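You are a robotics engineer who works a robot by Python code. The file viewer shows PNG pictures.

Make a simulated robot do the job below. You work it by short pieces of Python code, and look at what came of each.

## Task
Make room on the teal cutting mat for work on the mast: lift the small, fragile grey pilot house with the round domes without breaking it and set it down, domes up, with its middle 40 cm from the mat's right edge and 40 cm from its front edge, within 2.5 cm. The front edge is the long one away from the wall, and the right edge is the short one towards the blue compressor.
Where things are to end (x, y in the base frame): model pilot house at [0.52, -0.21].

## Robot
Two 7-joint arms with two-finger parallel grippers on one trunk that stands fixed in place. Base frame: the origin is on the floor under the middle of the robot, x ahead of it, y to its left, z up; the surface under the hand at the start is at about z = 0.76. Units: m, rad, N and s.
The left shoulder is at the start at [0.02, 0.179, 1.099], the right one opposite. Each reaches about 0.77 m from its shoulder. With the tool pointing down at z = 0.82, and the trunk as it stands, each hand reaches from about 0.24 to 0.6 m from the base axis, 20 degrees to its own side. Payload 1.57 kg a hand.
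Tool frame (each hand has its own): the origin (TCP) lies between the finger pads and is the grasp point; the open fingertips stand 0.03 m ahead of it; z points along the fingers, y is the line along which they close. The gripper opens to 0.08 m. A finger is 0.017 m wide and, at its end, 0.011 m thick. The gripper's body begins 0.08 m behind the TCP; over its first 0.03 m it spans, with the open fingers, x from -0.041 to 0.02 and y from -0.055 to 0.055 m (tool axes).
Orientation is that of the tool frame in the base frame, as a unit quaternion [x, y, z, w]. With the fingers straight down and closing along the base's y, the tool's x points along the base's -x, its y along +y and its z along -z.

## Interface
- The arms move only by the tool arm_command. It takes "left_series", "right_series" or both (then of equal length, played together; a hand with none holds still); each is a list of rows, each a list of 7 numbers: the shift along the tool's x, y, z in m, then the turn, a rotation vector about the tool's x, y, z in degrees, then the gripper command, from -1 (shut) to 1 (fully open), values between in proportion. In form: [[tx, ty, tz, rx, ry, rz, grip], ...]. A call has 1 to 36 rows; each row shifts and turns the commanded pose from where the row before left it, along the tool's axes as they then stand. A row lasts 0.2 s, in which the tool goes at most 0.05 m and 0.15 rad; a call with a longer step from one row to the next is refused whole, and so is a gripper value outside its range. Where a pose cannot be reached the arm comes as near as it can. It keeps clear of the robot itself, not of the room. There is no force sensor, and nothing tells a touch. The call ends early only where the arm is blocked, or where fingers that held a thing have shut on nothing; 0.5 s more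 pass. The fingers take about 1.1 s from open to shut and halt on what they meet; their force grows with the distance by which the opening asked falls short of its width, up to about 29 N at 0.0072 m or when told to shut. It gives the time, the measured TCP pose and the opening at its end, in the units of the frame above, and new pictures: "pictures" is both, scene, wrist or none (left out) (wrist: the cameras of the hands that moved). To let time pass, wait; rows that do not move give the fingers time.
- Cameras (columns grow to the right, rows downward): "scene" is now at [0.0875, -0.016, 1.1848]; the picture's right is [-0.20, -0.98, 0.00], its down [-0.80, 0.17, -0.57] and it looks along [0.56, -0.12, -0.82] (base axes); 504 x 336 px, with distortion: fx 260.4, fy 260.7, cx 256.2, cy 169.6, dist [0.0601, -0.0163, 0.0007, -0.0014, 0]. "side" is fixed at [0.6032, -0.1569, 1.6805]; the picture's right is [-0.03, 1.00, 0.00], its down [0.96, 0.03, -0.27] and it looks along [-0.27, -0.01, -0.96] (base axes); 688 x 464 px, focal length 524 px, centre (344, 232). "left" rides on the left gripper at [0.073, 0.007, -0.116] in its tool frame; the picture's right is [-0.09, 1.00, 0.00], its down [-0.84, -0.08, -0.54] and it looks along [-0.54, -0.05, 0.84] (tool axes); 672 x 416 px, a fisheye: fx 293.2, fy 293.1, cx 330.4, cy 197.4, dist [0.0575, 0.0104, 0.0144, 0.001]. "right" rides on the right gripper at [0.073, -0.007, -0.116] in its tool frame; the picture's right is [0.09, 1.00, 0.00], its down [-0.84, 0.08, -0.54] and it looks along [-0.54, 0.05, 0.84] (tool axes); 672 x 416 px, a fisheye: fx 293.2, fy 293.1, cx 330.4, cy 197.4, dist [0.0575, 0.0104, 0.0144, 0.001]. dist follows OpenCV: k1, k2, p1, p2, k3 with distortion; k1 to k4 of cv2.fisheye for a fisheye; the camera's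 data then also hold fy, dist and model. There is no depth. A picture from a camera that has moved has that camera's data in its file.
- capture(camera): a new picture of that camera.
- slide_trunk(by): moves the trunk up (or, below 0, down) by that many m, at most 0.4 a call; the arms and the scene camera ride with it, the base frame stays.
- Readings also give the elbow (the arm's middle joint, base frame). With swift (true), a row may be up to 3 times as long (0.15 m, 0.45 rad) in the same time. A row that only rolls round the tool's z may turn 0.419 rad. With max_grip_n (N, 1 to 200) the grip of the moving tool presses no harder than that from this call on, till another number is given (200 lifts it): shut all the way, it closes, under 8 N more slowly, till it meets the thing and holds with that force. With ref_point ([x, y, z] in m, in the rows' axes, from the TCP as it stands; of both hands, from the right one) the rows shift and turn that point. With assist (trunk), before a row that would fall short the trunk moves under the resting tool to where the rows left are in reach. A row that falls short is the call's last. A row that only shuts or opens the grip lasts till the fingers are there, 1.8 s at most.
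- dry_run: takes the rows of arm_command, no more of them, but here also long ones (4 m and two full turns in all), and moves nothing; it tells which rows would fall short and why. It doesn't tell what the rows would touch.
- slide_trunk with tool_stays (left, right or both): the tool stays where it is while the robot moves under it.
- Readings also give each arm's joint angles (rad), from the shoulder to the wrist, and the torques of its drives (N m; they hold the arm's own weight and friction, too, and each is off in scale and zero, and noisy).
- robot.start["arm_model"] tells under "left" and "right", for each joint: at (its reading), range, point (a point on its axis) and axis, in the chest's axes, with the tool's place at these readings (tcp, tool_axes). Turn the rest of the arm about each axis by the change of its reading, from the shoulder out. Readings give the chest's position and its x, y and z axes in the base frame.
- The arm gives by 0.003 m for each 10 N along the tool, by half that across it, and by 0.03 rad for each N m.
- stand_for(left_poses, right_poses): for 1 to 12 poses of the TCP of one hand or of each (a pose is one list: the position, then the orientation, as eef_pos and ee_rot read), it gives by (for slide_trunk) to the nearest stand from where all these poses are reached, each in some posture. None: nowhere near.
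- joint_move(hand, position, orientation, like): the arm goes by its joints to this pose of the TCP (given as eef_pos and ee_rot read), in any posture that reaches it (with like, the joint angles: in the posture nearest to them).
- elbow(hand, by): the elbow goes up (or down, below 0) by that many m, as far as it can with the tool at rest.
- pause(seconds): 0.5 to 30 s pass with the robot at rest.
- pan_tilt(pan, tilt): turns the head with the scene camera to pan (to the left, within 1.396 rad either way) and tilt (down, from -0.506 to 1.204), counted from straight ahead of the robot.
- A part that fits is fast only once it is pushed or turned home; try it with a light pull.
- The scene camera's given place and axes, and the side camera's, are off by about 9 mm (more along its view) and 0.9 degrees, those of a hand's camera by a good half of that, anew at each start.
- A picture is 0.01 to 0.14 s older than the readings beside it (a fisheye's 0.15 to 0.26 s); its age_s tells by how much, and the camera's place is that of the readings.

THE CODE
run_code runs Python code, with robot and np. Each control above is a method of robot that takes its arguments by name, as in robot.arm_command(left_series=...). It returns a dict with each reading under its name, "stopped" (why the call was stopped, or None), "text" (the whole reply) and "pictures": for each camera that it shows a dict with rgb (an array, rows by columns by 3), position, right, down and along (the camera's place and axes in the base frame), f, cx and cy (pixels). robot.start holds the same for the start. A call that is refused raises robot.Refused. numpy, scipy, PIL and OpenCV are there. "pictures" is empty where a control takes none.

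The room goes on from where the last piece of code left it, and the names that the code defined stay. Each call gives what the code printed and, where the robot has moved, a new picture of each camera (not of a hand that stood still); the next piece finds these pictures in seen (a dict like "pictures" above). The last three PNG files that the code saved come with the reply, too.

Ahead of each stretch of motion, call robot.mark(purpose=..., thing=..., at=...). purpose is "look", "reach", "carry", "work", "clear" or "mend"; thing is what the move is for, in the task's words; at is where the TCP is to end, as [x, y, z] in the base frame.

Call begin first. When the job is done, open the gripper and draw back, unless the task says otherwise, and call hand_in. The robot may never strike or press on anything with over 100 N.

Request:
begin()

```text
The code runs in /workdir/runs/start0.
clock: 0.0
left_eef_pos: [0.3389, -0.0019, 0.9892]
left_ee_rot: [0.0, 1.0, 0.0, 0.0]
left_gripper_width: 0.0801
left_joint angles: [1.475, 0.297, -1.112, 1.861, 1.606, -2.011, 1.55]
left_joint torques: [12.4, -0.73, 4.92, -0.27, 0.06, -0.05, -0.04]
left_elbow: [0.3052, 0.2392, 1.0851]
right_eef_pos: [0.3359, -0.3352, 0.9855]
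right_ee_rot: [0.0, 1.0, -0.001, 0.0]
right_gripper_width: 0.0799
right_joint angles: [1.194, 1.281, -0.778, 1.934, 1.623, -2.011, 0.62]
right_joint torques: [10.33, 3.26, 6.67, -0.41, -0.04, -0.07, 0.01]
right_elbow: [0.121, -0.4553, 1.0789]
trunk travel left (down, up): [-0.152, 0.418]
chest position: [-0.0001, 0.0003, 1.0993]
chest axes: [[1.0, -0.0002, 0.0], [0.0002, 1.0, 0.0], [0.0, 0.0, 1.0]]
head pan, tilt: [-0.204, 0.963]
at 0 s; pictures: scene, right, left, side
```

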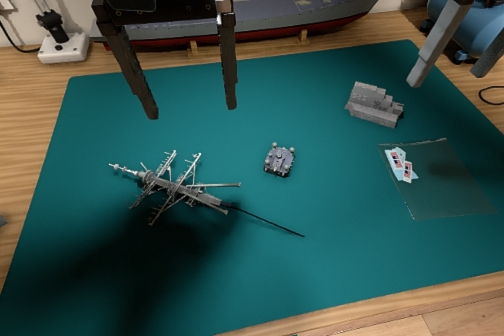

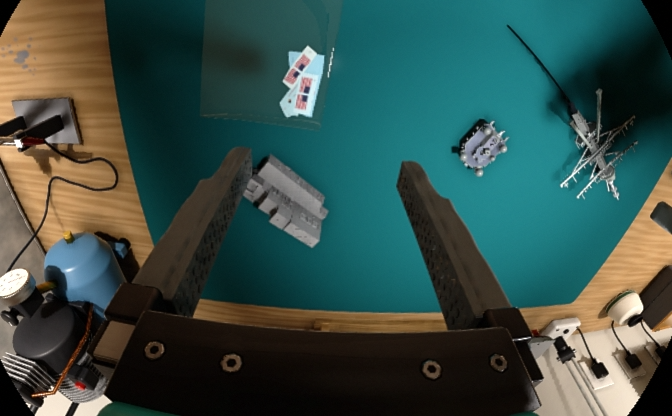

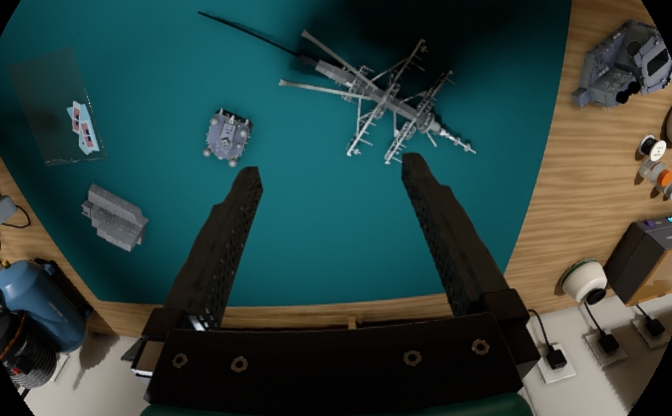

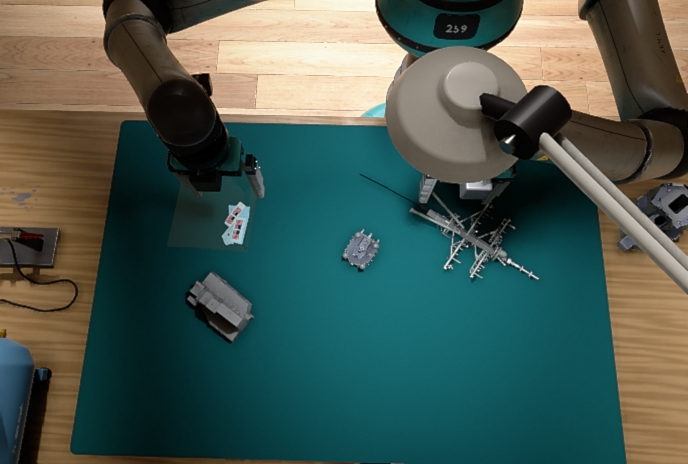

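```python
import cv2, json
from PIL import Image
S=robot.start
print(S.keys())
for k,p in S['pictures'].items():
    print(k,{a:b for a,b in p.items() if a!='rgb'})
def crop(p,x0,y0,x1,y1,s,name):
    im=Image.fromarray(p['rgb'][y0:y1,x0:x1]).resize(((x1-x0)*s,(y1-y0)*s),Image.BICUBIC); im.save(name)
P=S['pictures']
crop(P['scene'],245,125,315,195,12,'a.png')
crop(P['right'],440,110,520,190,11,'b.png')
crop(P['left'],190,98,270,178,11,'c.png')
print(S['arm_model'])
```

```text
dict_keys(['stopped', 'text', 'clock', 'left_eef_pos', 'left_ee_rot', 'left_gripper_width', 'left_joint angles', 'left_joint torques', 'left_elbow', 'right_eef_pos', 'right_ee_rot', 'right_gripper_width', 'right_joint angles', 'right_joint torques', 'right_elbow', 'trunk travel left (down, up)', 'chest position', 'chest axes', 'head pan, tilt', 'pictures', 'arm_model'])
scene {'position': array([ 0.0875, -0.016 ,  1.1848]), 'right': array([-0.2025, -0.9793,  0.    ]), 'down': array([-0.8046,  0.1664, -0.5701]), 'along': array([ 0.5583, -0.1154, -0.8216]), 'f': 260.4, 'cx': 256.2, 'cy': 169.6, 'fy': 260.7, 'dist': array([ 0.0601, -0.0163,  0.0007, -0.0014,  0.    ]), 'model': 'radial', 'age_s': 0.038}
right {'position': array([ 0.2633, -0.3414,  1.1019]), 'right': array([-0.0932,  0.9957, -0.0029]), 'down': array([0.8362, 0.0799, 0.5426]), 'along': array([ 0.5405,  0.0481, -0.84  ]), 'f': 293.2, 'cx': 330.4, 'cy': 197.4, 'fy': 293.1, 'dist': array([0.0575, 0.0104, 0.0144, 0.001 ]), 'model': 'fisheye', 'age_s': 0.248}
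left {'position': array([0.267 , 0.0044, 1.1074]), 'right': array([ 9.300e-02,  9.956e-01, -3.000e-04]), 'down': array([ 0.8377, -0.0781,  0.5405]), 'along': array([ 0.5382, -0.0504, -0.8413]), 'f': 293.2, 'cx': 330.4, 'cy': 197.4, 'fy': 293.1, 'dist': array([0.0575, 0.0104, 0.0144, 0.001 ]), 'model': 'fisheye', 'age_s': 0.244}
side {'position': array([ 0.6032, -0.1569,  1.6805]), 'right': array([-0.0299,  0.9996,  0.    ]), 'down': array([ 0.9614,  0.0288, -0.2735]), 'along': array([-0.2734, -0.0082, -0.9619]), 'f': 523.5, 'cx': 344.0, 'cy': 232.0, 'age_s': 0.027}
{'left': {'at': [1.47533, 0.29723, -1.1116, 1.86052, 1.60623, -2.0101, 1.55003], 'range': [[-1.15192, 2.96706], [-0.40143, 2.56563], [-2.56563, 2.56563], [0.03491, 2.51327], [-2.86234, 2.86234], [-2.00713, 2.00713], [-3.00197, 3.00197]], 'point': [[0.02, 0.1132, 0.0], [0.02, 0.1792, 0.0], [0.1031, 0.2048, -0.008], [0.3058, 0.2402, -0.0148], [0.3357, 0.1634, 0.0227], [0.3392, -0.002, 0.1003], [0.3391, -0.002, 0.0453]], 'axis': [[0.0, -1.0, 0.0], [0.0953, 0.0, 0.9954], [-0.9518, -0.2929, 0.0912], [0.0438, -0.4238, -0.9047], [-0.0191, 0.905, -0.4249], [-0.9998, -0.0208, 0.0005], [0.0006, -0.0004, 1.0]], 'slides': [False, False, False, False, False, False, False], 'tcp': [0.339, -0.0019, -0.1097], 'tool_axes': [[-1.0, 0.0, 0.0006], [0.0, 1.0, 0.0004], [-0.0006, 0.0004, -1.0]]}, 'right': {'at': [1.19398, 1.2816, -0.77859, 1.93313, 1.62368, -2.0101, 0.61994], 'range': [[-1.15192, 2.96706], [-0.40143, 2.56563], [-2.56563, 2.56563], [0.03491, 2.51327], [-2.86234, 2.86234], [-2.00713, 2.00713], [-3.00197, 3.00197]], 'point': [[0.02, -0.1132, 0.0], [0.02, -0.1792, 0.0], [0.0432, -0.263, -0.0092], [0.1224, -0.4527, -0.0188], [0.2016, -0.4307, 0.0191], [0.3362, -0.3344, 0.0967], [0.3362, -0.3344, 0.0417]], 'axis': [[0.0,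 -1.0, 0.0], [-0.368, 0.0, -0.9298], [0.2652, -0.9585, -0.105], [-0.376, -0.2031, 0.9041], [0.7362, 0.527, 0.4245], [0.5818, -0.8134, 0.0007], [-0.0002, -0.0011, -1.0]], 'slides': [False, False, False, False, False, False, False], 'tcp': [0.3361, -0.3346, -0.1133], 'tool_axes': [[-1.0, -0.0009, 0.0002], [-0.0009, 1.0, -0.0011], [-0.0002, -0.0011, -1.0]]}}
at 0 s; pictures: a.png, b.png, c.png
```

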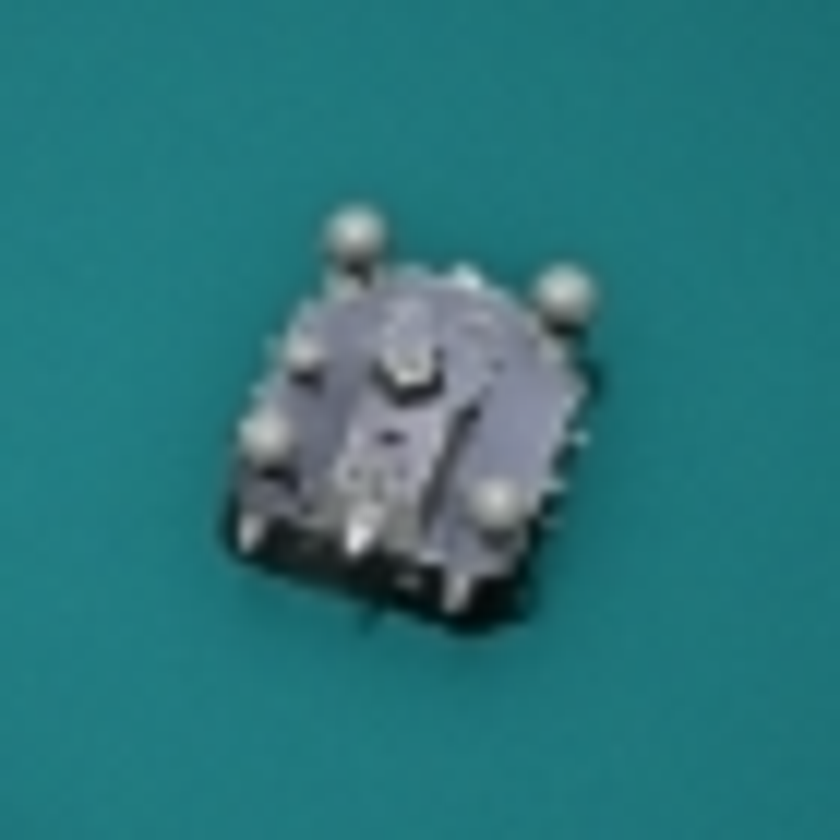

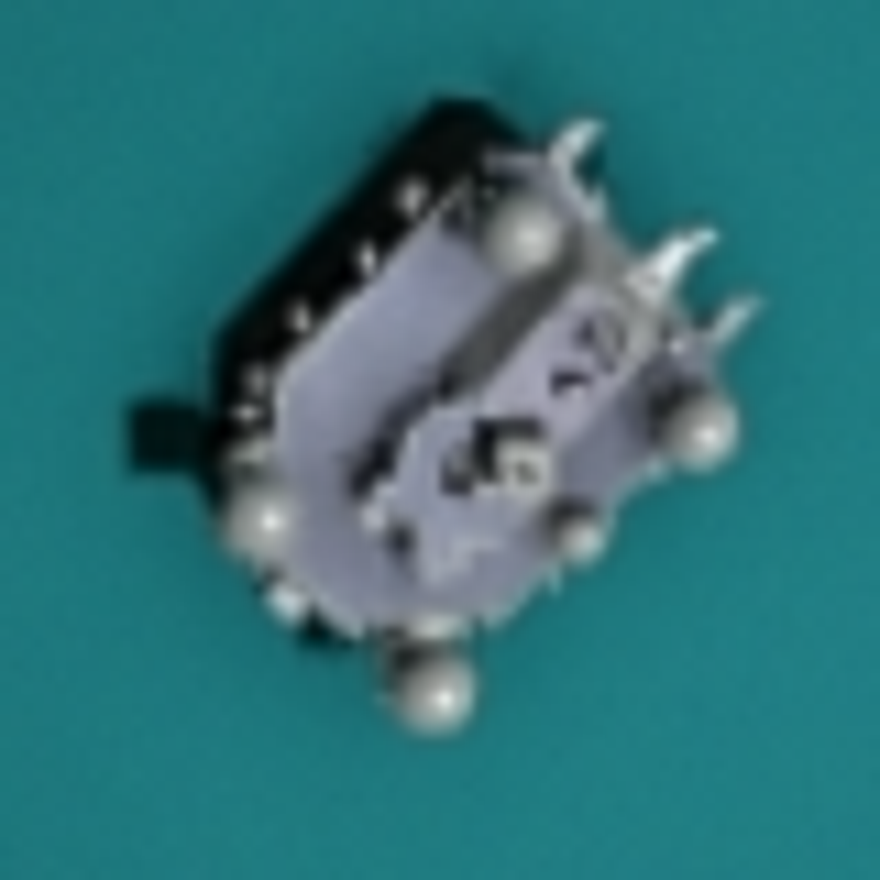

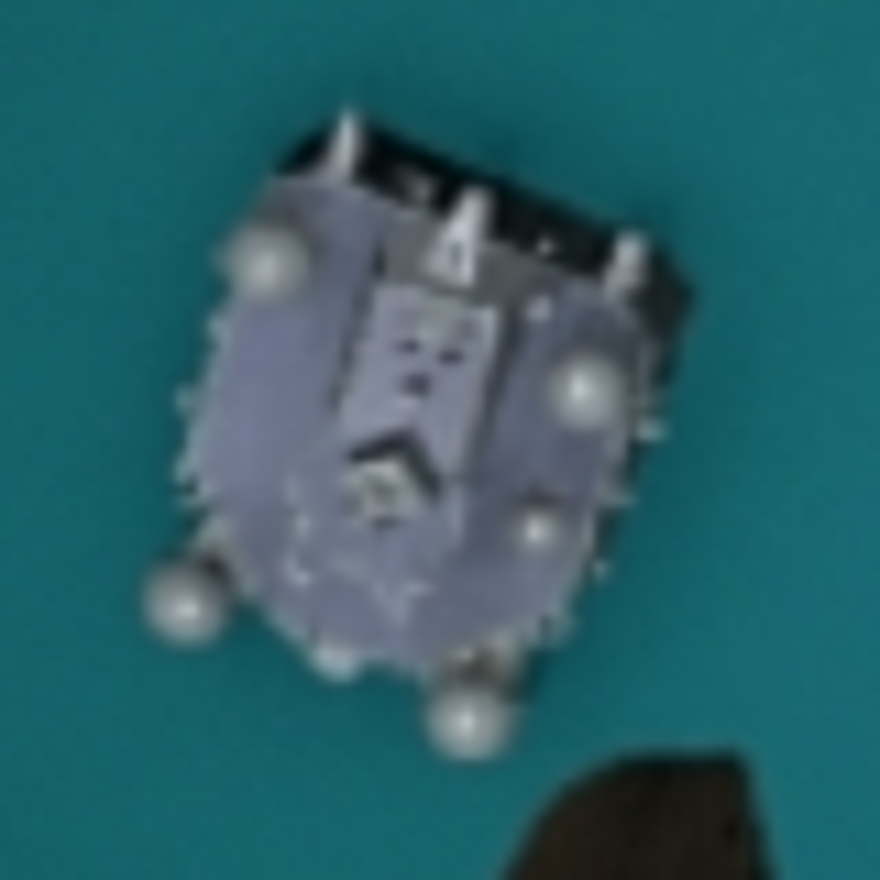

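```python
def ray(p,u,v):
    K=np.array([[p['f'],0,p['cx']],[0,p.get('fy',p['f']),p['cy']],[0,0,1.]])
    pt=np.array([[[u,v]]],float)
    if p.get('model')=='fisheye': x,y=cv2.fisheye.undistortPoints(pt,K,np.array(p['dist'],float))[0,0]
    elif 'dist' in p: x,y=cv2.undistortPoints(pt,K,np.array(p['dist'],float))[0,0]
    else: x,y=(u-p['cx'])/p['f'],(v-p['cy'])/p['f']
    d=x*np.array(p['right'])+y*np.array(p['down'])+np.array(p['along'])
    return np.array(p['position']),d/np.linalg.norm(d)
def proj(p,X):
    X=np.atleast_2d(X)-p['position']
    c=np.stack([X@p['right'],X@p['down'],X@p['along']],1)
    K=np.array([[p['f'],0,p['cx']],[0,p.get('fy',p['f']),p['cy']],[0,0,1.]])
    if p.get('model')=='fisheye': return cv2.fisheye.projectPoints(c[None],np.zeros(3),np.zeros(3),K,np.array(p['dist'],float))[0][0]
    return cv2.projectPoints(c,np.zeros(3),np.zeros(3),K,np.array(p.get('dist',np.zeros(5)),float))[0][:,0]
def onz(p,u,v,z):
    o,d=ray(p,u,v); return o+d*(z-o[2])/d[2]
def tri(L):
    A=np.zeros((3,3));b=np.zeros(3);R=[ray(*l) for l in L]
    for o,d in R:
        M=np.eye(3)-np.outer(d,d);A+=M;b+=M@o
    X=np.linalg.solve(A,b)
    return X,[round(1000*np.linalg.norm(np.cross(X-o,d)),1) for o,d in R]
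np.set_printoptions(precision=4,suppress=True)
sc=lambda x,y:(P['scene'],245+x/12-.5,125+y/12-.5)
rc=lambda x,y:(P['right'],440+x/11-.5,110+y/11-.5)
lc=lambda x,y:(P['left'],190+x/11-.5,98+y/11-.5)
F={'farL':[sc(355,235),rc(433,692),lc(468,718)],'farR':[sc(566,295),rc(262,522),lc(186,602)],
'nearL':[sc(266,435),rc(700,432),lc(585,388)],'nearR':[sc(497,501),rc(526,237),lc(268,262)],'small':[sc(302,355),rc(580,537),lc(537,527)],'top':[sc(408,365),rc(521,467),lc(380,490)]}
for k,L in F.items(): print(k,tri(L),tri(L[1:]))
crop(P['side'],325,215,395,285,12,'a.png')
for c in [(122,121),(71,453),(626,463),(598,210),(385,126)]: print(c,onz(P['side'],*c,0.76))
for c in [(70,77),(411,39),(300,313),(503,270),(0,325)]: print(c,onz(P['scene'],*c,0.76))
print(tri([(P['side'],70.5,454),(P['scene'],411,39),(P['left'],101,301)]))
print(tri([(P['right'],574,303),(P['scene'],70,77)]))
```

```text
farL (array([ 0.413 , -0.1283,  0.7815]), [np.float64(8.0), np.float64(2.7), np.float64(6.1)]) (array([ 0.4104, -0.1333,  0.7844]), [np.float64(0.1), np.float64(0.1)])
farR (array([ 0.3939, -0.1589,  0.7819]), [np.float64(7.3), np.float64(2.4), np.float64(5.6)]) (array([ 0.3917, -0.1633,  0.7849]), [np.float64(0.2), np.float64(0.2)])
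nearL (array([ 0.3752, -0.1046,  0.7816]), [np.float64(8.3), np.float64(2.8), np.float64(6.4)]) (array([ 0.3729, -0.11  ,  0.7846]), [np.float64(0.2), np.float64(0.2)])
nearR (array([ 0.3553, -0.137 ,  0.7822]), [np.float64(7.9), np.float64(2.7), np.float64(6.0)]) (array([ 0.3534, -0.142 ,  0.7854]), [np.float64(0.4), np.float64(0.4)])
small (array([ 0.3913, -0.1145,  0.7797]), [np.float64(8.4), np.float64(2.8), np.float64(6.4)]) (array([ 0.3888, -0.1199,  0.7828]), [np.float64(0.2), np.float64(0.2)])
top (array([ 0.382 , -0.1295,  0.7852]), [np.float64(8.2), np.float64(3.0), np.float64(6.2)]) (array([ 0.3797, -0.1347,  0.7883]), [np.float64(0.7), np.float64(0.7)])
(122, 121) [ 0.1301 -0.6031  0.76  ]
(71, 453) [ 0.7297 -0.5989  0.76  ]
(626, 463) [0.7178 0.3048 0.76  ]
(598, 210) [0.2852 0.3037 0.76  ]
(385, 126) [ 0.1255 -0.0917  0.76  ]
(70, 77) [0.7507 0.3274 0.76  ]
(411, 39) [ 0.7395 -0.6137  0.76  ]
(300, 313) [ 0.1214 -0.0866  0.76  ]
(503, 270) [ 0.119  -0.4057  0.76  ]
(0, 325) [0.1959 0.3156 0.76  ]
(array([ 0.7302, -0.5991,  0.7654]), [np.float64(2.0), np.float64(5.1), np.float64(3.2)])
(array([0.7473, 0.3262, 0.7586]), [np.float64(3.0), np.float64(3.0)])
at 0 s; pictures: a.png
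```

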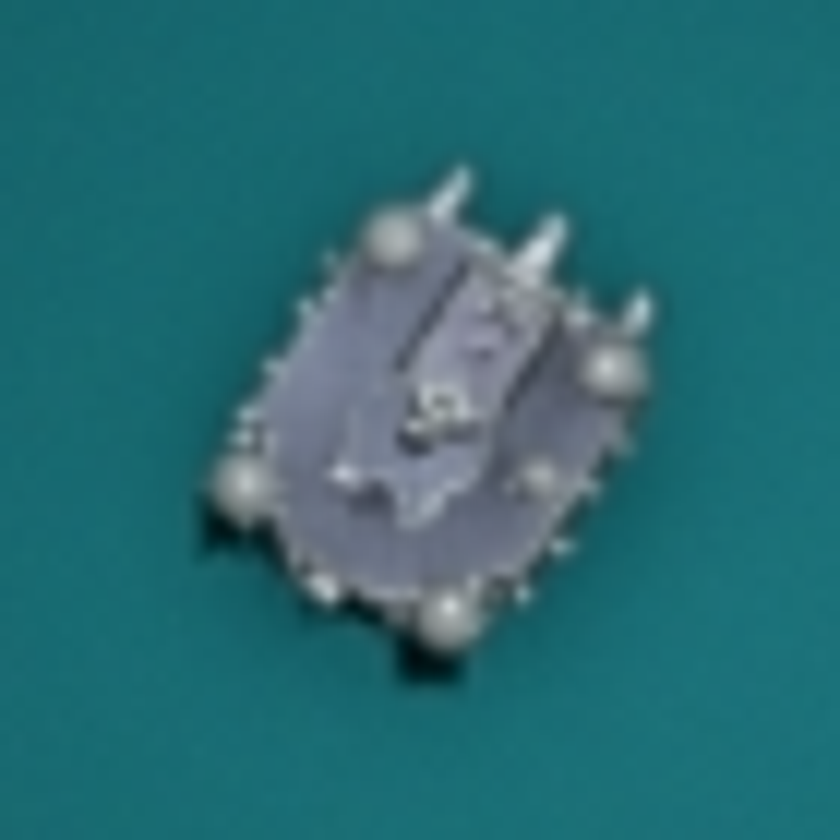

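```python
from scipy.spatial.transform import Rotation as Ro
def Rdown(yaw): return Ro.from_euler('z',yaw,degrees=True)*Ro.from_quat([0,1,0,0])
def rows_from(p0,R0,poses):
    rows=[];p=np.array(p0,float);R=R0
    for (q,Q,g) in poses:
        rows.append([*map(float,R.inv().apply(np.array(q)-p)),*map(float,(R.inv()*Q).as_rotvec(degrees=True)),float(g)])
        p=np.array(q,float);R=Q
    return rows
p0=np.array(S['right_eef_pos']);R0=Ro.from_quat(S['right_ee_rot'])
Rg=Rdown(-31)
r=robot.dry_run(right_series=rows_from(p0,R0,[([.381,-.136,.85],Rg,1),([.381,-.136,.793],Rg,1),([.381,-.136,.83],Rg,1),([.52,-.21,.83],Rg,1),([.52,-.21,.793],Rg,1),([.52,-.21,.88],Rg,1)]))
print(r['text'])
print(proj(P['side'],P['right']['position']),proj(P['side'],p0),proj(P['scene'],S['left_eef_pos']))
crop(P['side'],120,40,300,220,5,'a.png')
crop(P['scene'],0,0,504,336,2,'b.png')
crop(P['left'],0,0,672,416,2,'c.png')
```

```text
every row is in reach
[[203.866   92.2012]] [[224.0656 181.2503]] [[199.4238  92.0317]]
at 0 s; pictures: scene, side, a.png, b.png, c.png
```

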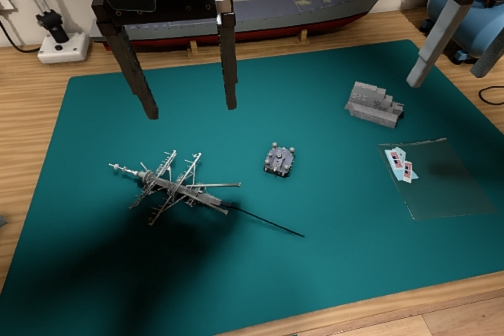

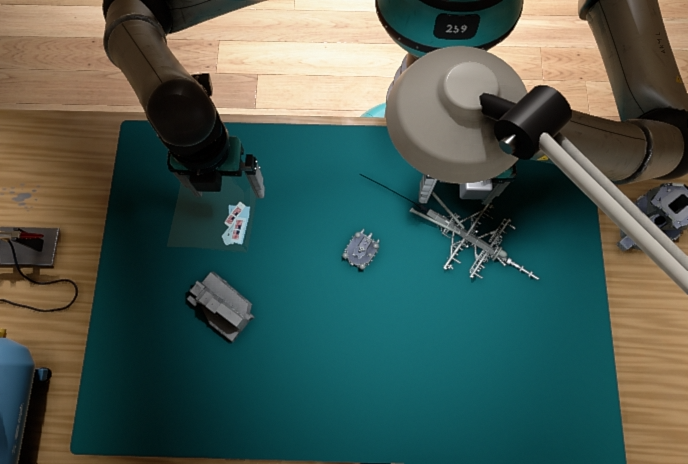

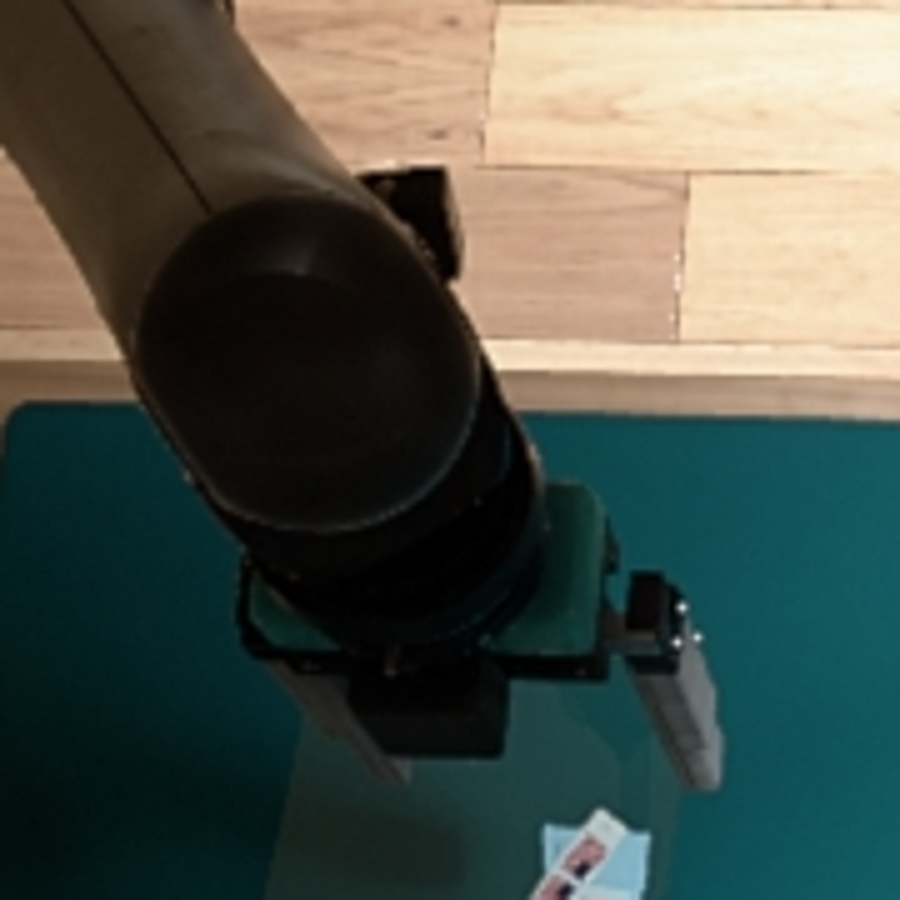

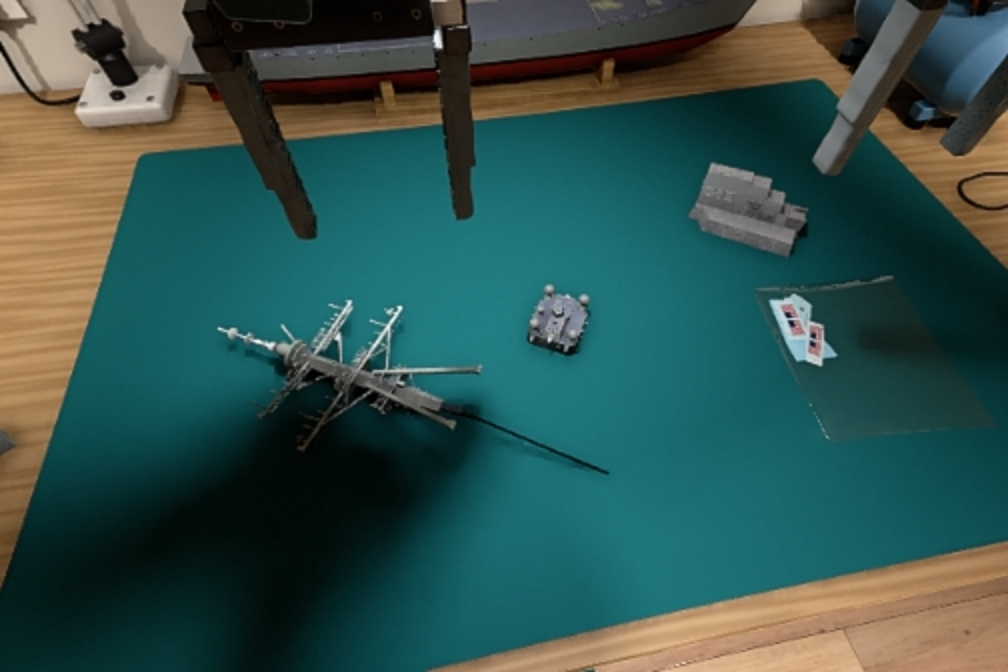

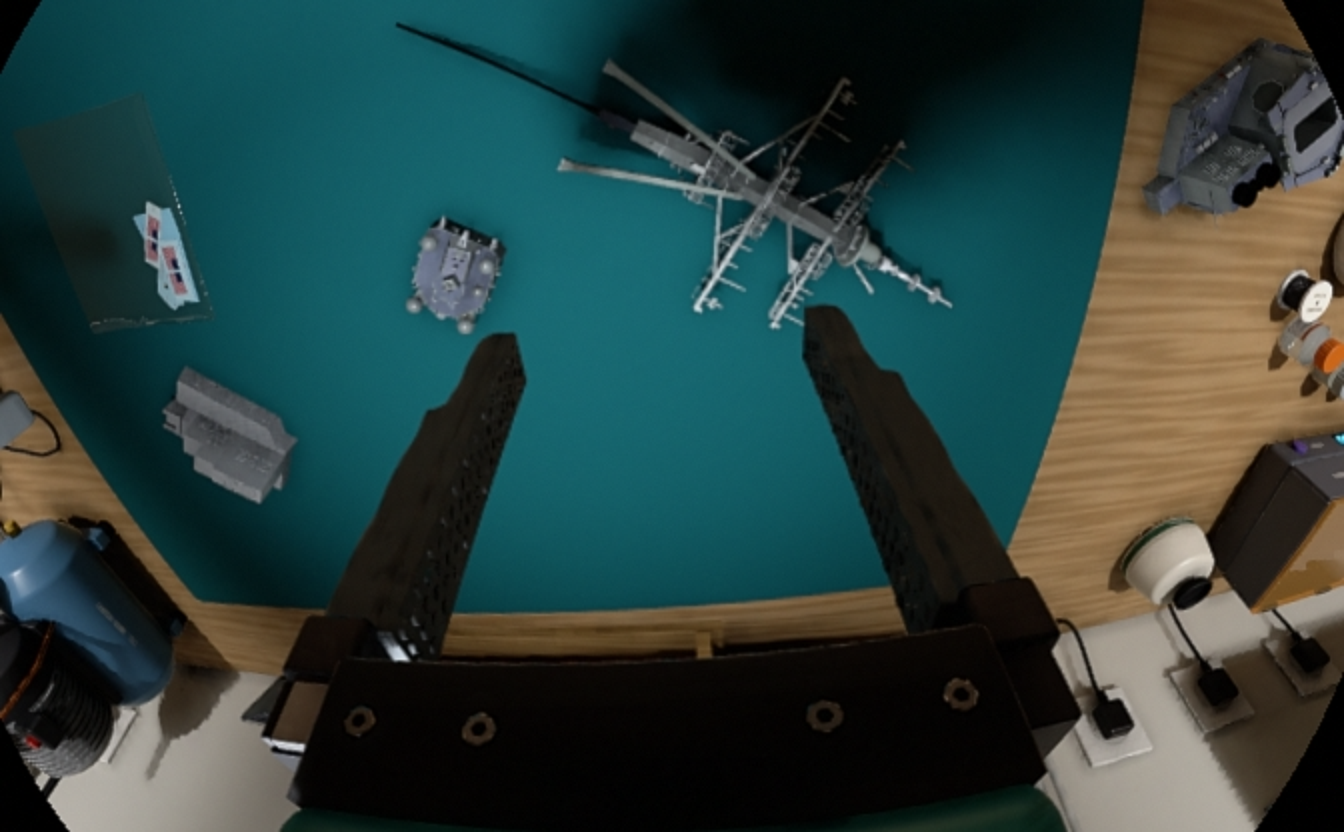

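```python
from scipy.spatial.transform import Slerp
def ease(n): t=np.arange(1,n+1)/n; return t*t*(3-2*t)
p1=np.array([.381,-.136,.842])
sl=Slerp([0,1],Ro.concatenate([R0,Rg]))
c=np.array([.372,-.165,.90])
poses=[((1-s)**2*p0+2*s*(1-s)*c+s*s*p1,sl(s),1) for s in ease(11)]
rows=rows_from(p0,R0,poses)
print(np.linalg.norm(np.array(rows)[:,:3],axis=1))
d=robot.dry_run(right_series=rows);print(d['text'])
if 'every row' in d['text']:
    robot.mark(purpose="reach",thing="model pilot house",at=[.381,-.136,.794])
    r=robot.arm_command(right_series=rows,pictures="both");print(r['text'])
    Q={k:robot.capture(camera=k)['pictures'][k] for k in ['right','left','scene','side']}
    crop(Q['right'],170,60,500,300,4,'a.png')
    crop(Q['left'],100,0,400,260,4,'b.png')
```

```text
[0.009  0.0238 0.0334 0.0378 0.0376 0.0339 0.0282 0.0216 0.0151 0.009
 0.0031]
every row is in reach
clock: 2.5
left_eef_pos: [0.339, -0.0019, 0.9892]
left_ee_rot: [0.0, 1.0, 0.0, 0.0]
left_gripper_width: 0.0801
left_joint angles: [1.477, 0.297, -1.11, 1.859, 1.607, -2.011, 1.55]
left_joint torques: [12.06, -0.61, 5.45, -0.3, 0.1, -0.05, -0.06]
left_elbow: [0.3052, 0.2392, 1.0851]
right_eef_pos: [0.3816, -0.1355, 0.8421]
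right_ee_rot: [0.266, 0.964, 0.0, 0.002]
right_gripper_width: 0.0799
right_joint angles: [1.173, 0.761, -1.229, 1.93, 1.319, -1.724, 1.639]
right_joint torques: [14.68, 1.96, 7.14, 0.64, -0.1, 0.08, 0.04]
right_elbow: [0.2358, -0.3614, 1.018]
right joints allow a turn about the tool's z of: [1.396, -4.538]
trunk travel left (down, up): [-0.152, 0.418]
chest position: [0.0004, -0.0003, 1.0982]
chest axes: [[1.0, 0.0, 0.0], [0.0, 1.0, 0.0], [0.0, 0.0, 1.0]]
head pan, tilt: [-0.204, 0.963]
at 3 s; pictures: scene, right, side, a.png, b.png
```

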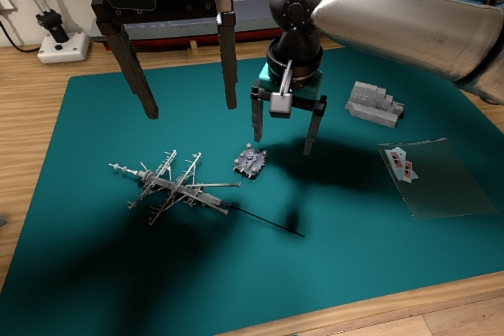

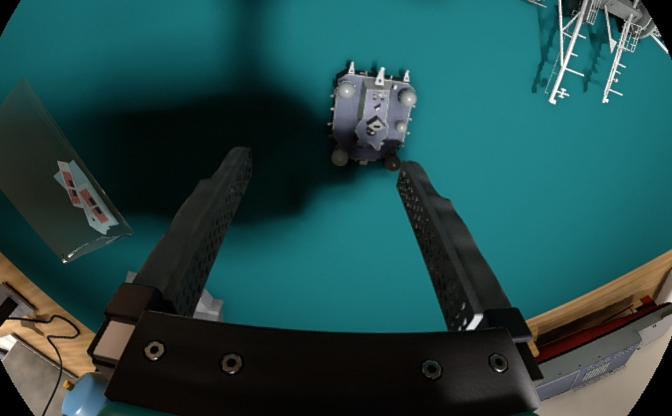

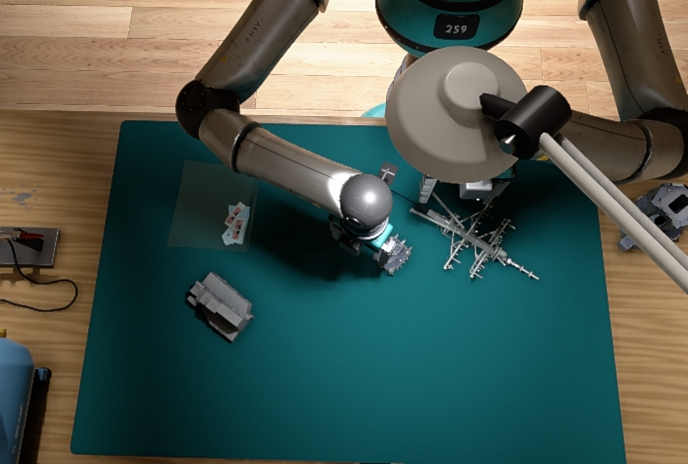

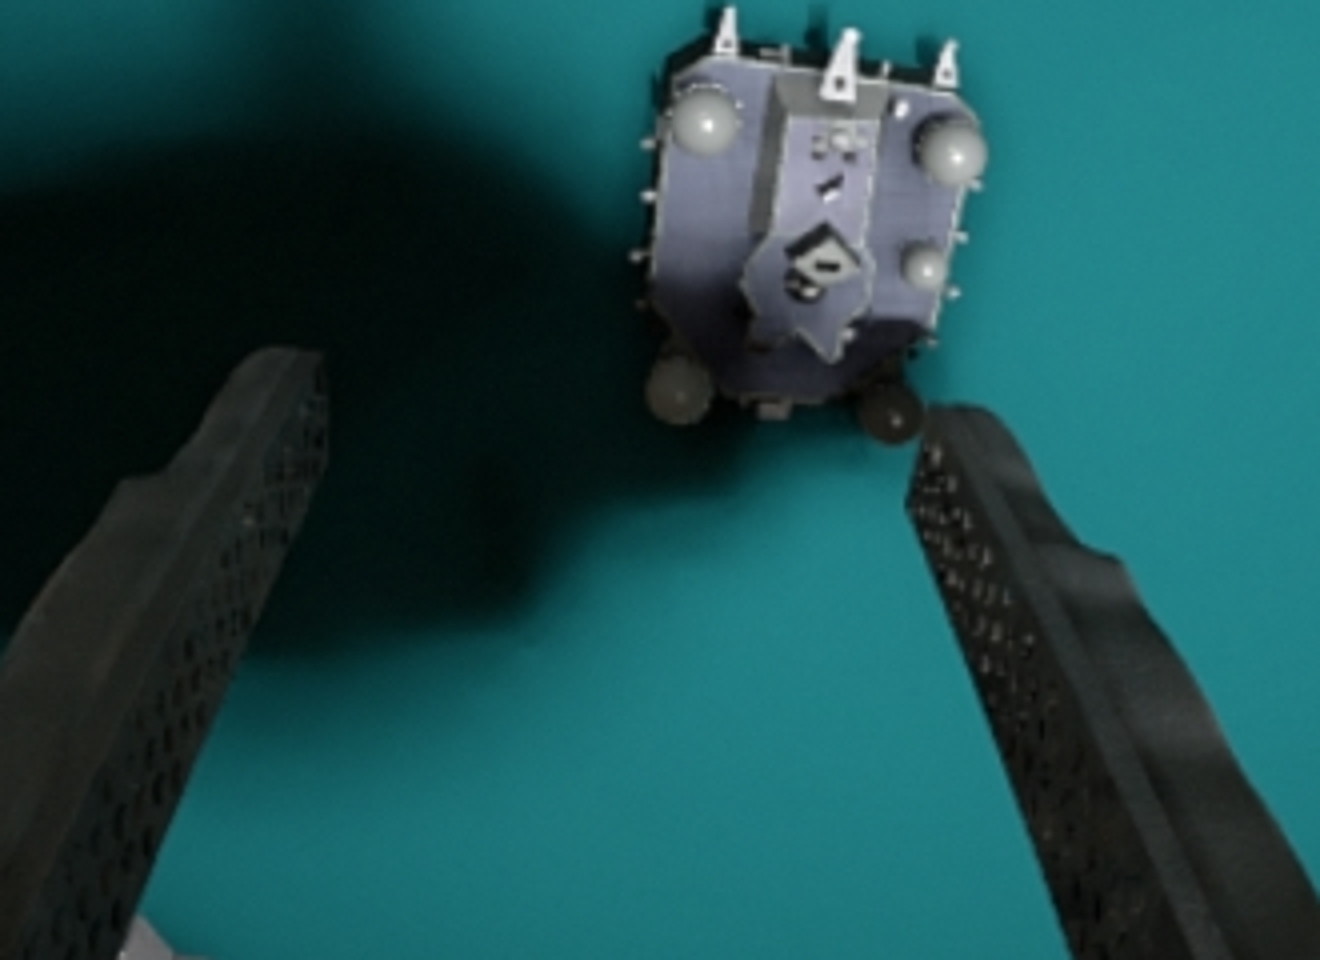

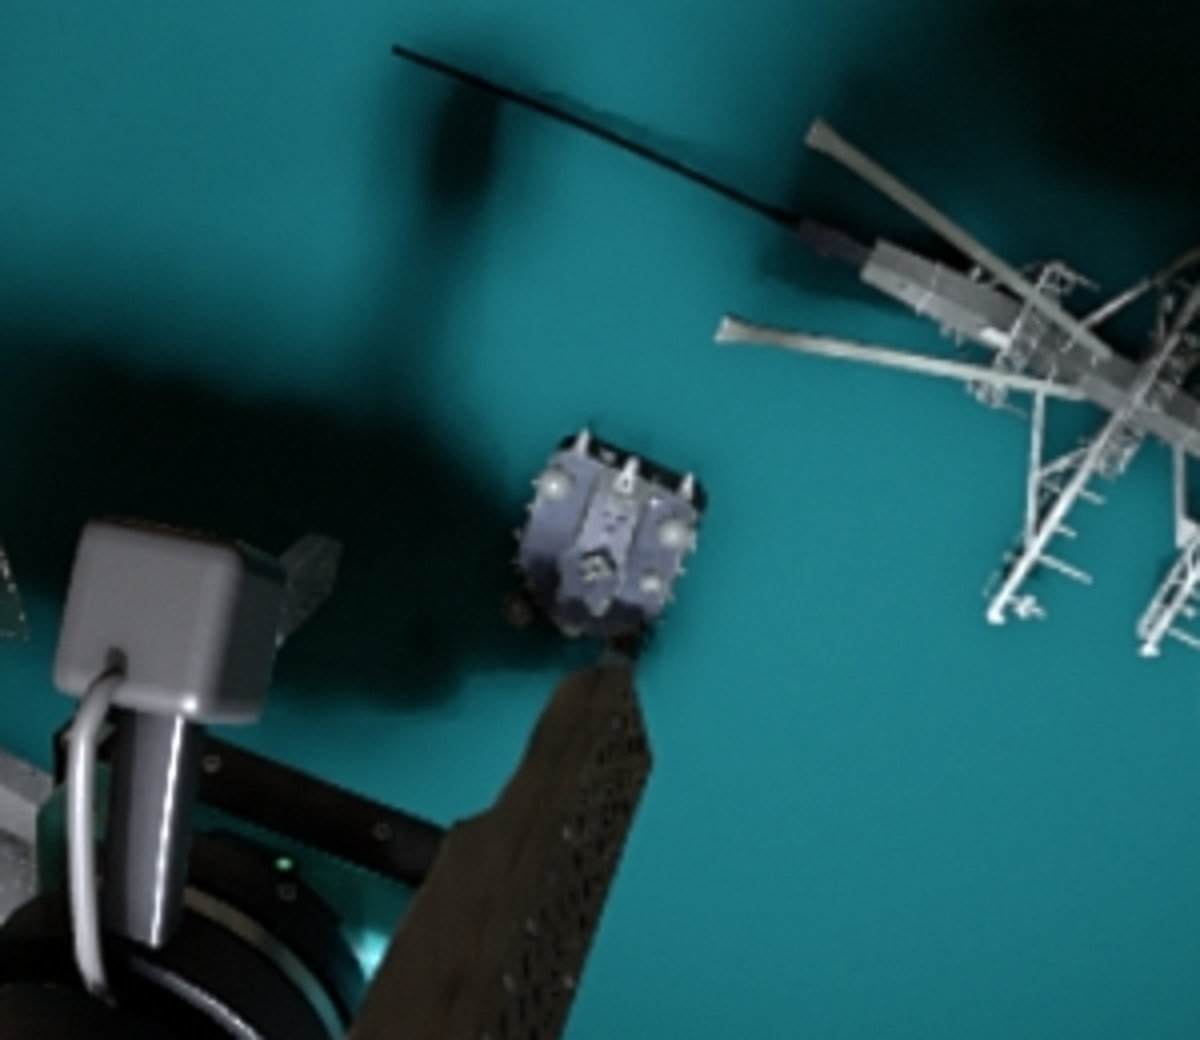

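```python
Q2={k:robot.capture(camera=k)['pictures'][k] for k in ['right','left','scene','side']}
def cropg(p,x0,y0,x1,y1,s,g=0.6):
    a=(255*(p['rgb'][y0:y1,x0:x1]/255.)**g).astype(np.uint8)
    return Image.fromarray(a).resize(((x1-x0)*s,(y1-y0)*s),Image.BICUBIC)
cropg(Q2['right'],310,50,440,200,8).save('a.png')
cropg(Q2['left'],210,98,290,178,11).save('b.png')
im=Image.new('RGB',(1400,700));im.paste(cropg(Q2['scene'],215,125,285,195,10),(0,0));im.paste(cropg(Q2['side'],355,215,425,285,10),(700,0));im.save('c.png')
for k in Q: print(k,np.abs(cv2.GaussianBlur(Q[k]['rgb'],(5,5),0).astype(int)-cv2.GaussianBlur(Q2[k]['rgb'],(5,5),0)).max())
```

```text
right 13
left 30
scene 2
side 3
at 3 s; pictures: a.png, b.png, c.png
```

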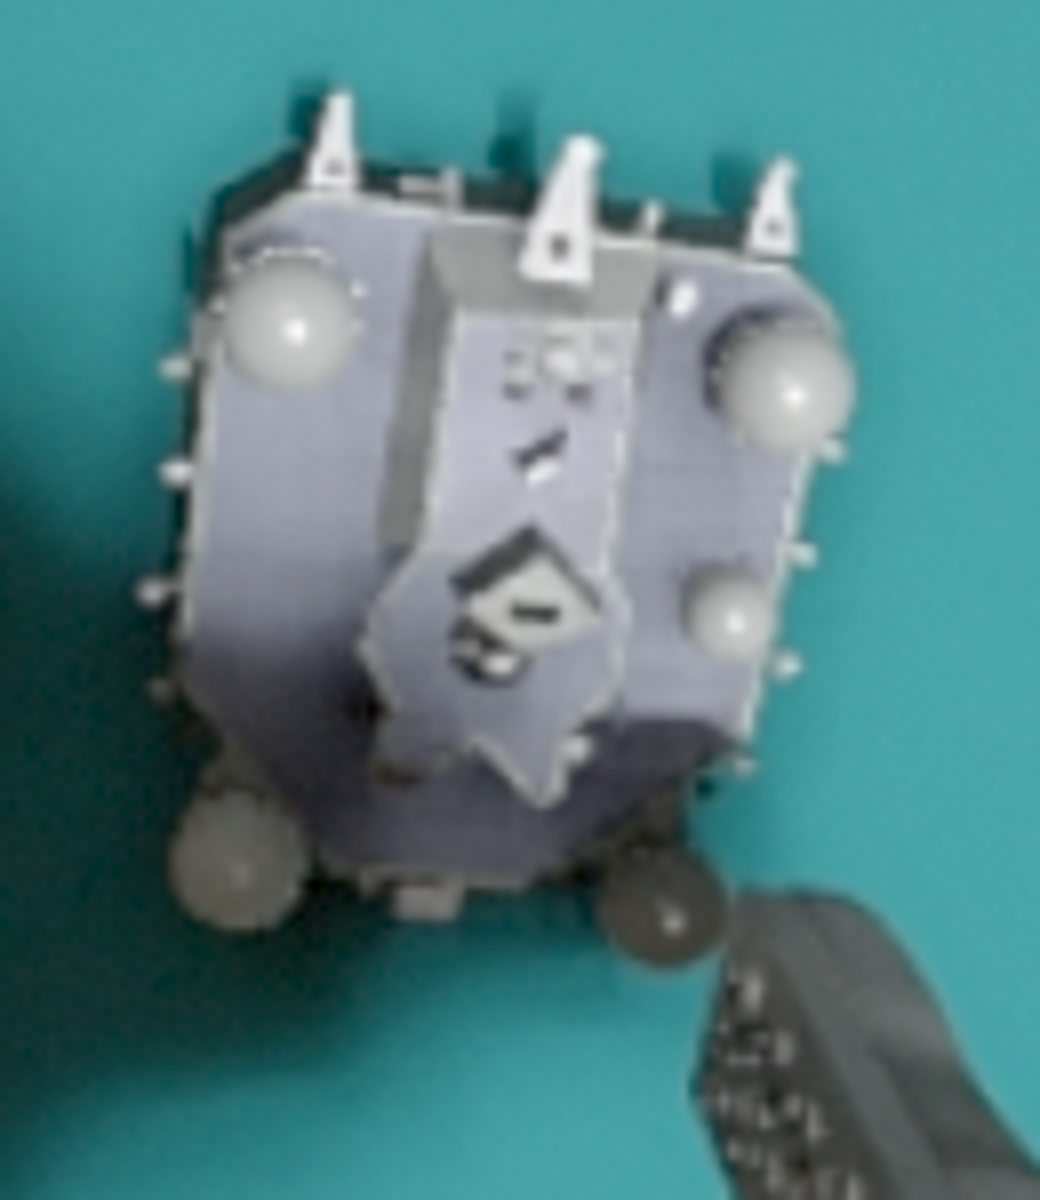

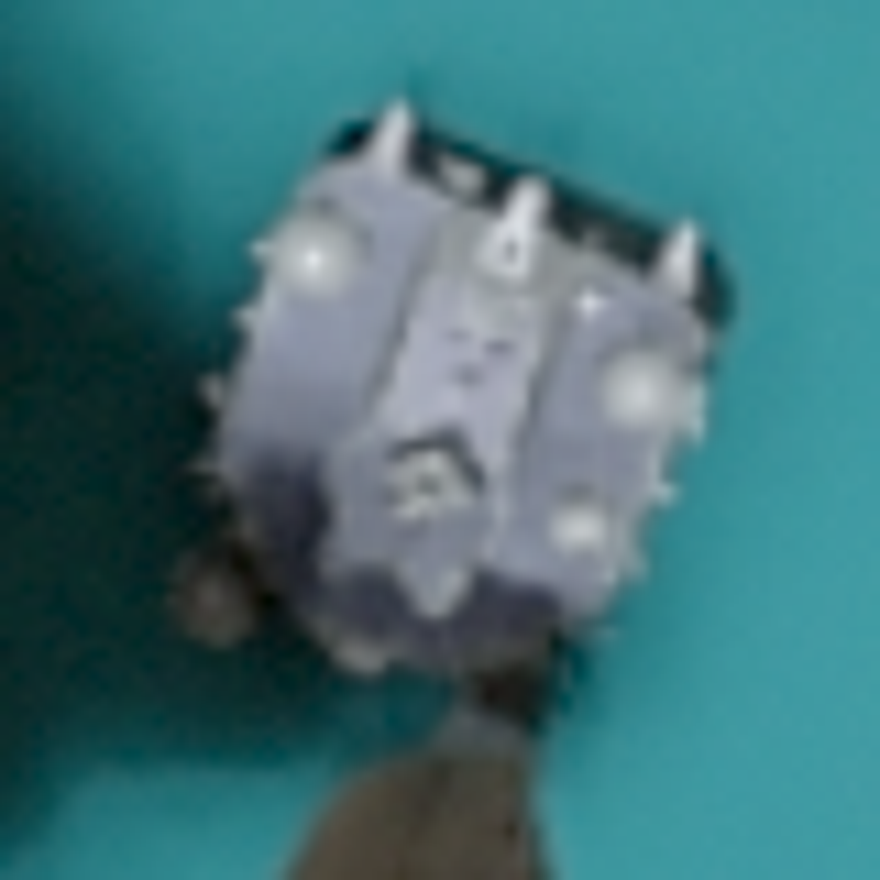

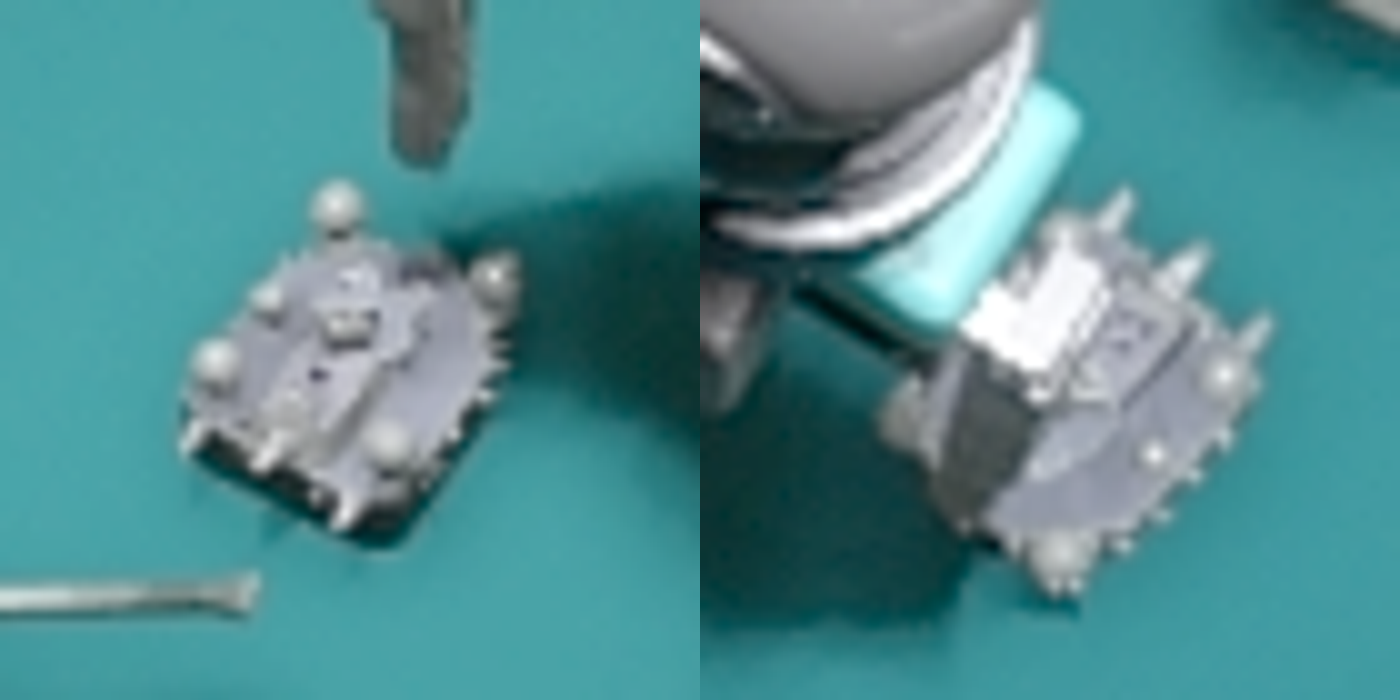

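```python
r2=lambda x,y:(Q2['right'],310+x/8-.5,50+y/8-.5)
l2=lambda x,y:(Q2['left'],210+x/11-.5,98+y/11-.5)
s2=lambda x,y:(Q2['scene'],215+x/10-.5,125+y/10-.5)
d2=lambda x,y:(Q2['side'],355+(x-700)/10-.5,215+y/10-.5)
dc=lambda x,y:(P['side'],325+x/12-.5,215+y/12-.5)
F2={'farL':[s2(337,205),r2(662,906),d2(1060,555)],'farR':[s2(494,278),r2(238,861),l2(214,602)],
'nearL':[s2(215,362),r2(787,386),l2(642,392),d2(1228,372)],'nearR':[s2(388,440),r2(288,322),l2(314,256)],'small':[s2(267,299),r2(730,618),l2(578,526),d2(1155,453)],'top':[s2(347,321),r2(533,609),l2(429,486)]}
for k,L in F2.items(): print(k,tri(L),tri(L[1:3]))
cropg(Q2['right'],500,0,672,120,7,.8).save('a.png')
cropg(P['right'],495,10,655,210,6,.8).save('b.png')
cropg(Q2['left'],270,20,490,180,6,.8).save('c.png')
```

```text
farL (array([ 0.4156, -0.0843,  0.7835]), [np.float64(16.6), np.float64(19.3), np.float64(3.1)]) (array([ 0.4133, -0.0922,  0.7816]), [np.float64(11.0), np.float64(11.0)])
farR (array([ 0.377 , -0.1115,  0.8185]), [np.float64(22.7), np.float64(16.1), np.float64(8.0)]) (array([ 0.3953, -0.1346,  0.7807]), [np.float64(2.0), np.float64(2.0)])
nearL (array([ 0.3777, -0.0618,  0.7904]), [np.float64(24.2), np.float64(18.7), np.float64(16.2), np.float64(10.4)]) (array([ 0.3743, -0.0791,  0.7865]), [np.float64(2.3), np.float64(2.3)])
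nearR (array([ 0.3467, -0.0916,  0.8139]), [np.float64(27.9), np.float64(18.7), np.float64(9.7)]) (array([ 0.3541, -0.111 ,  0.789 ]), [np.float64(2.3), np.float64(2.3)])
small (array([ 0.3926, -0.0732,  0.789 ]), [np.float64(23.1), np.float64(17.3), np.float64(15.1), np.float64(9.1)]) (array([ 0.3903, -0.0895,  0.7842]), [np.float64(1.6), np.float64(1.6)])
top (array([ 0.3736, -0.0871,  0.8102]), [np.float64(25.1), np.float64(16.6), np.float64(9.1)]) (array([ 0.3817, -0.1036,  0.7889]), [np.float64(1.8), np.float64(1.8)])
at 3 s; pictures: a.png, b.png, c.png
```

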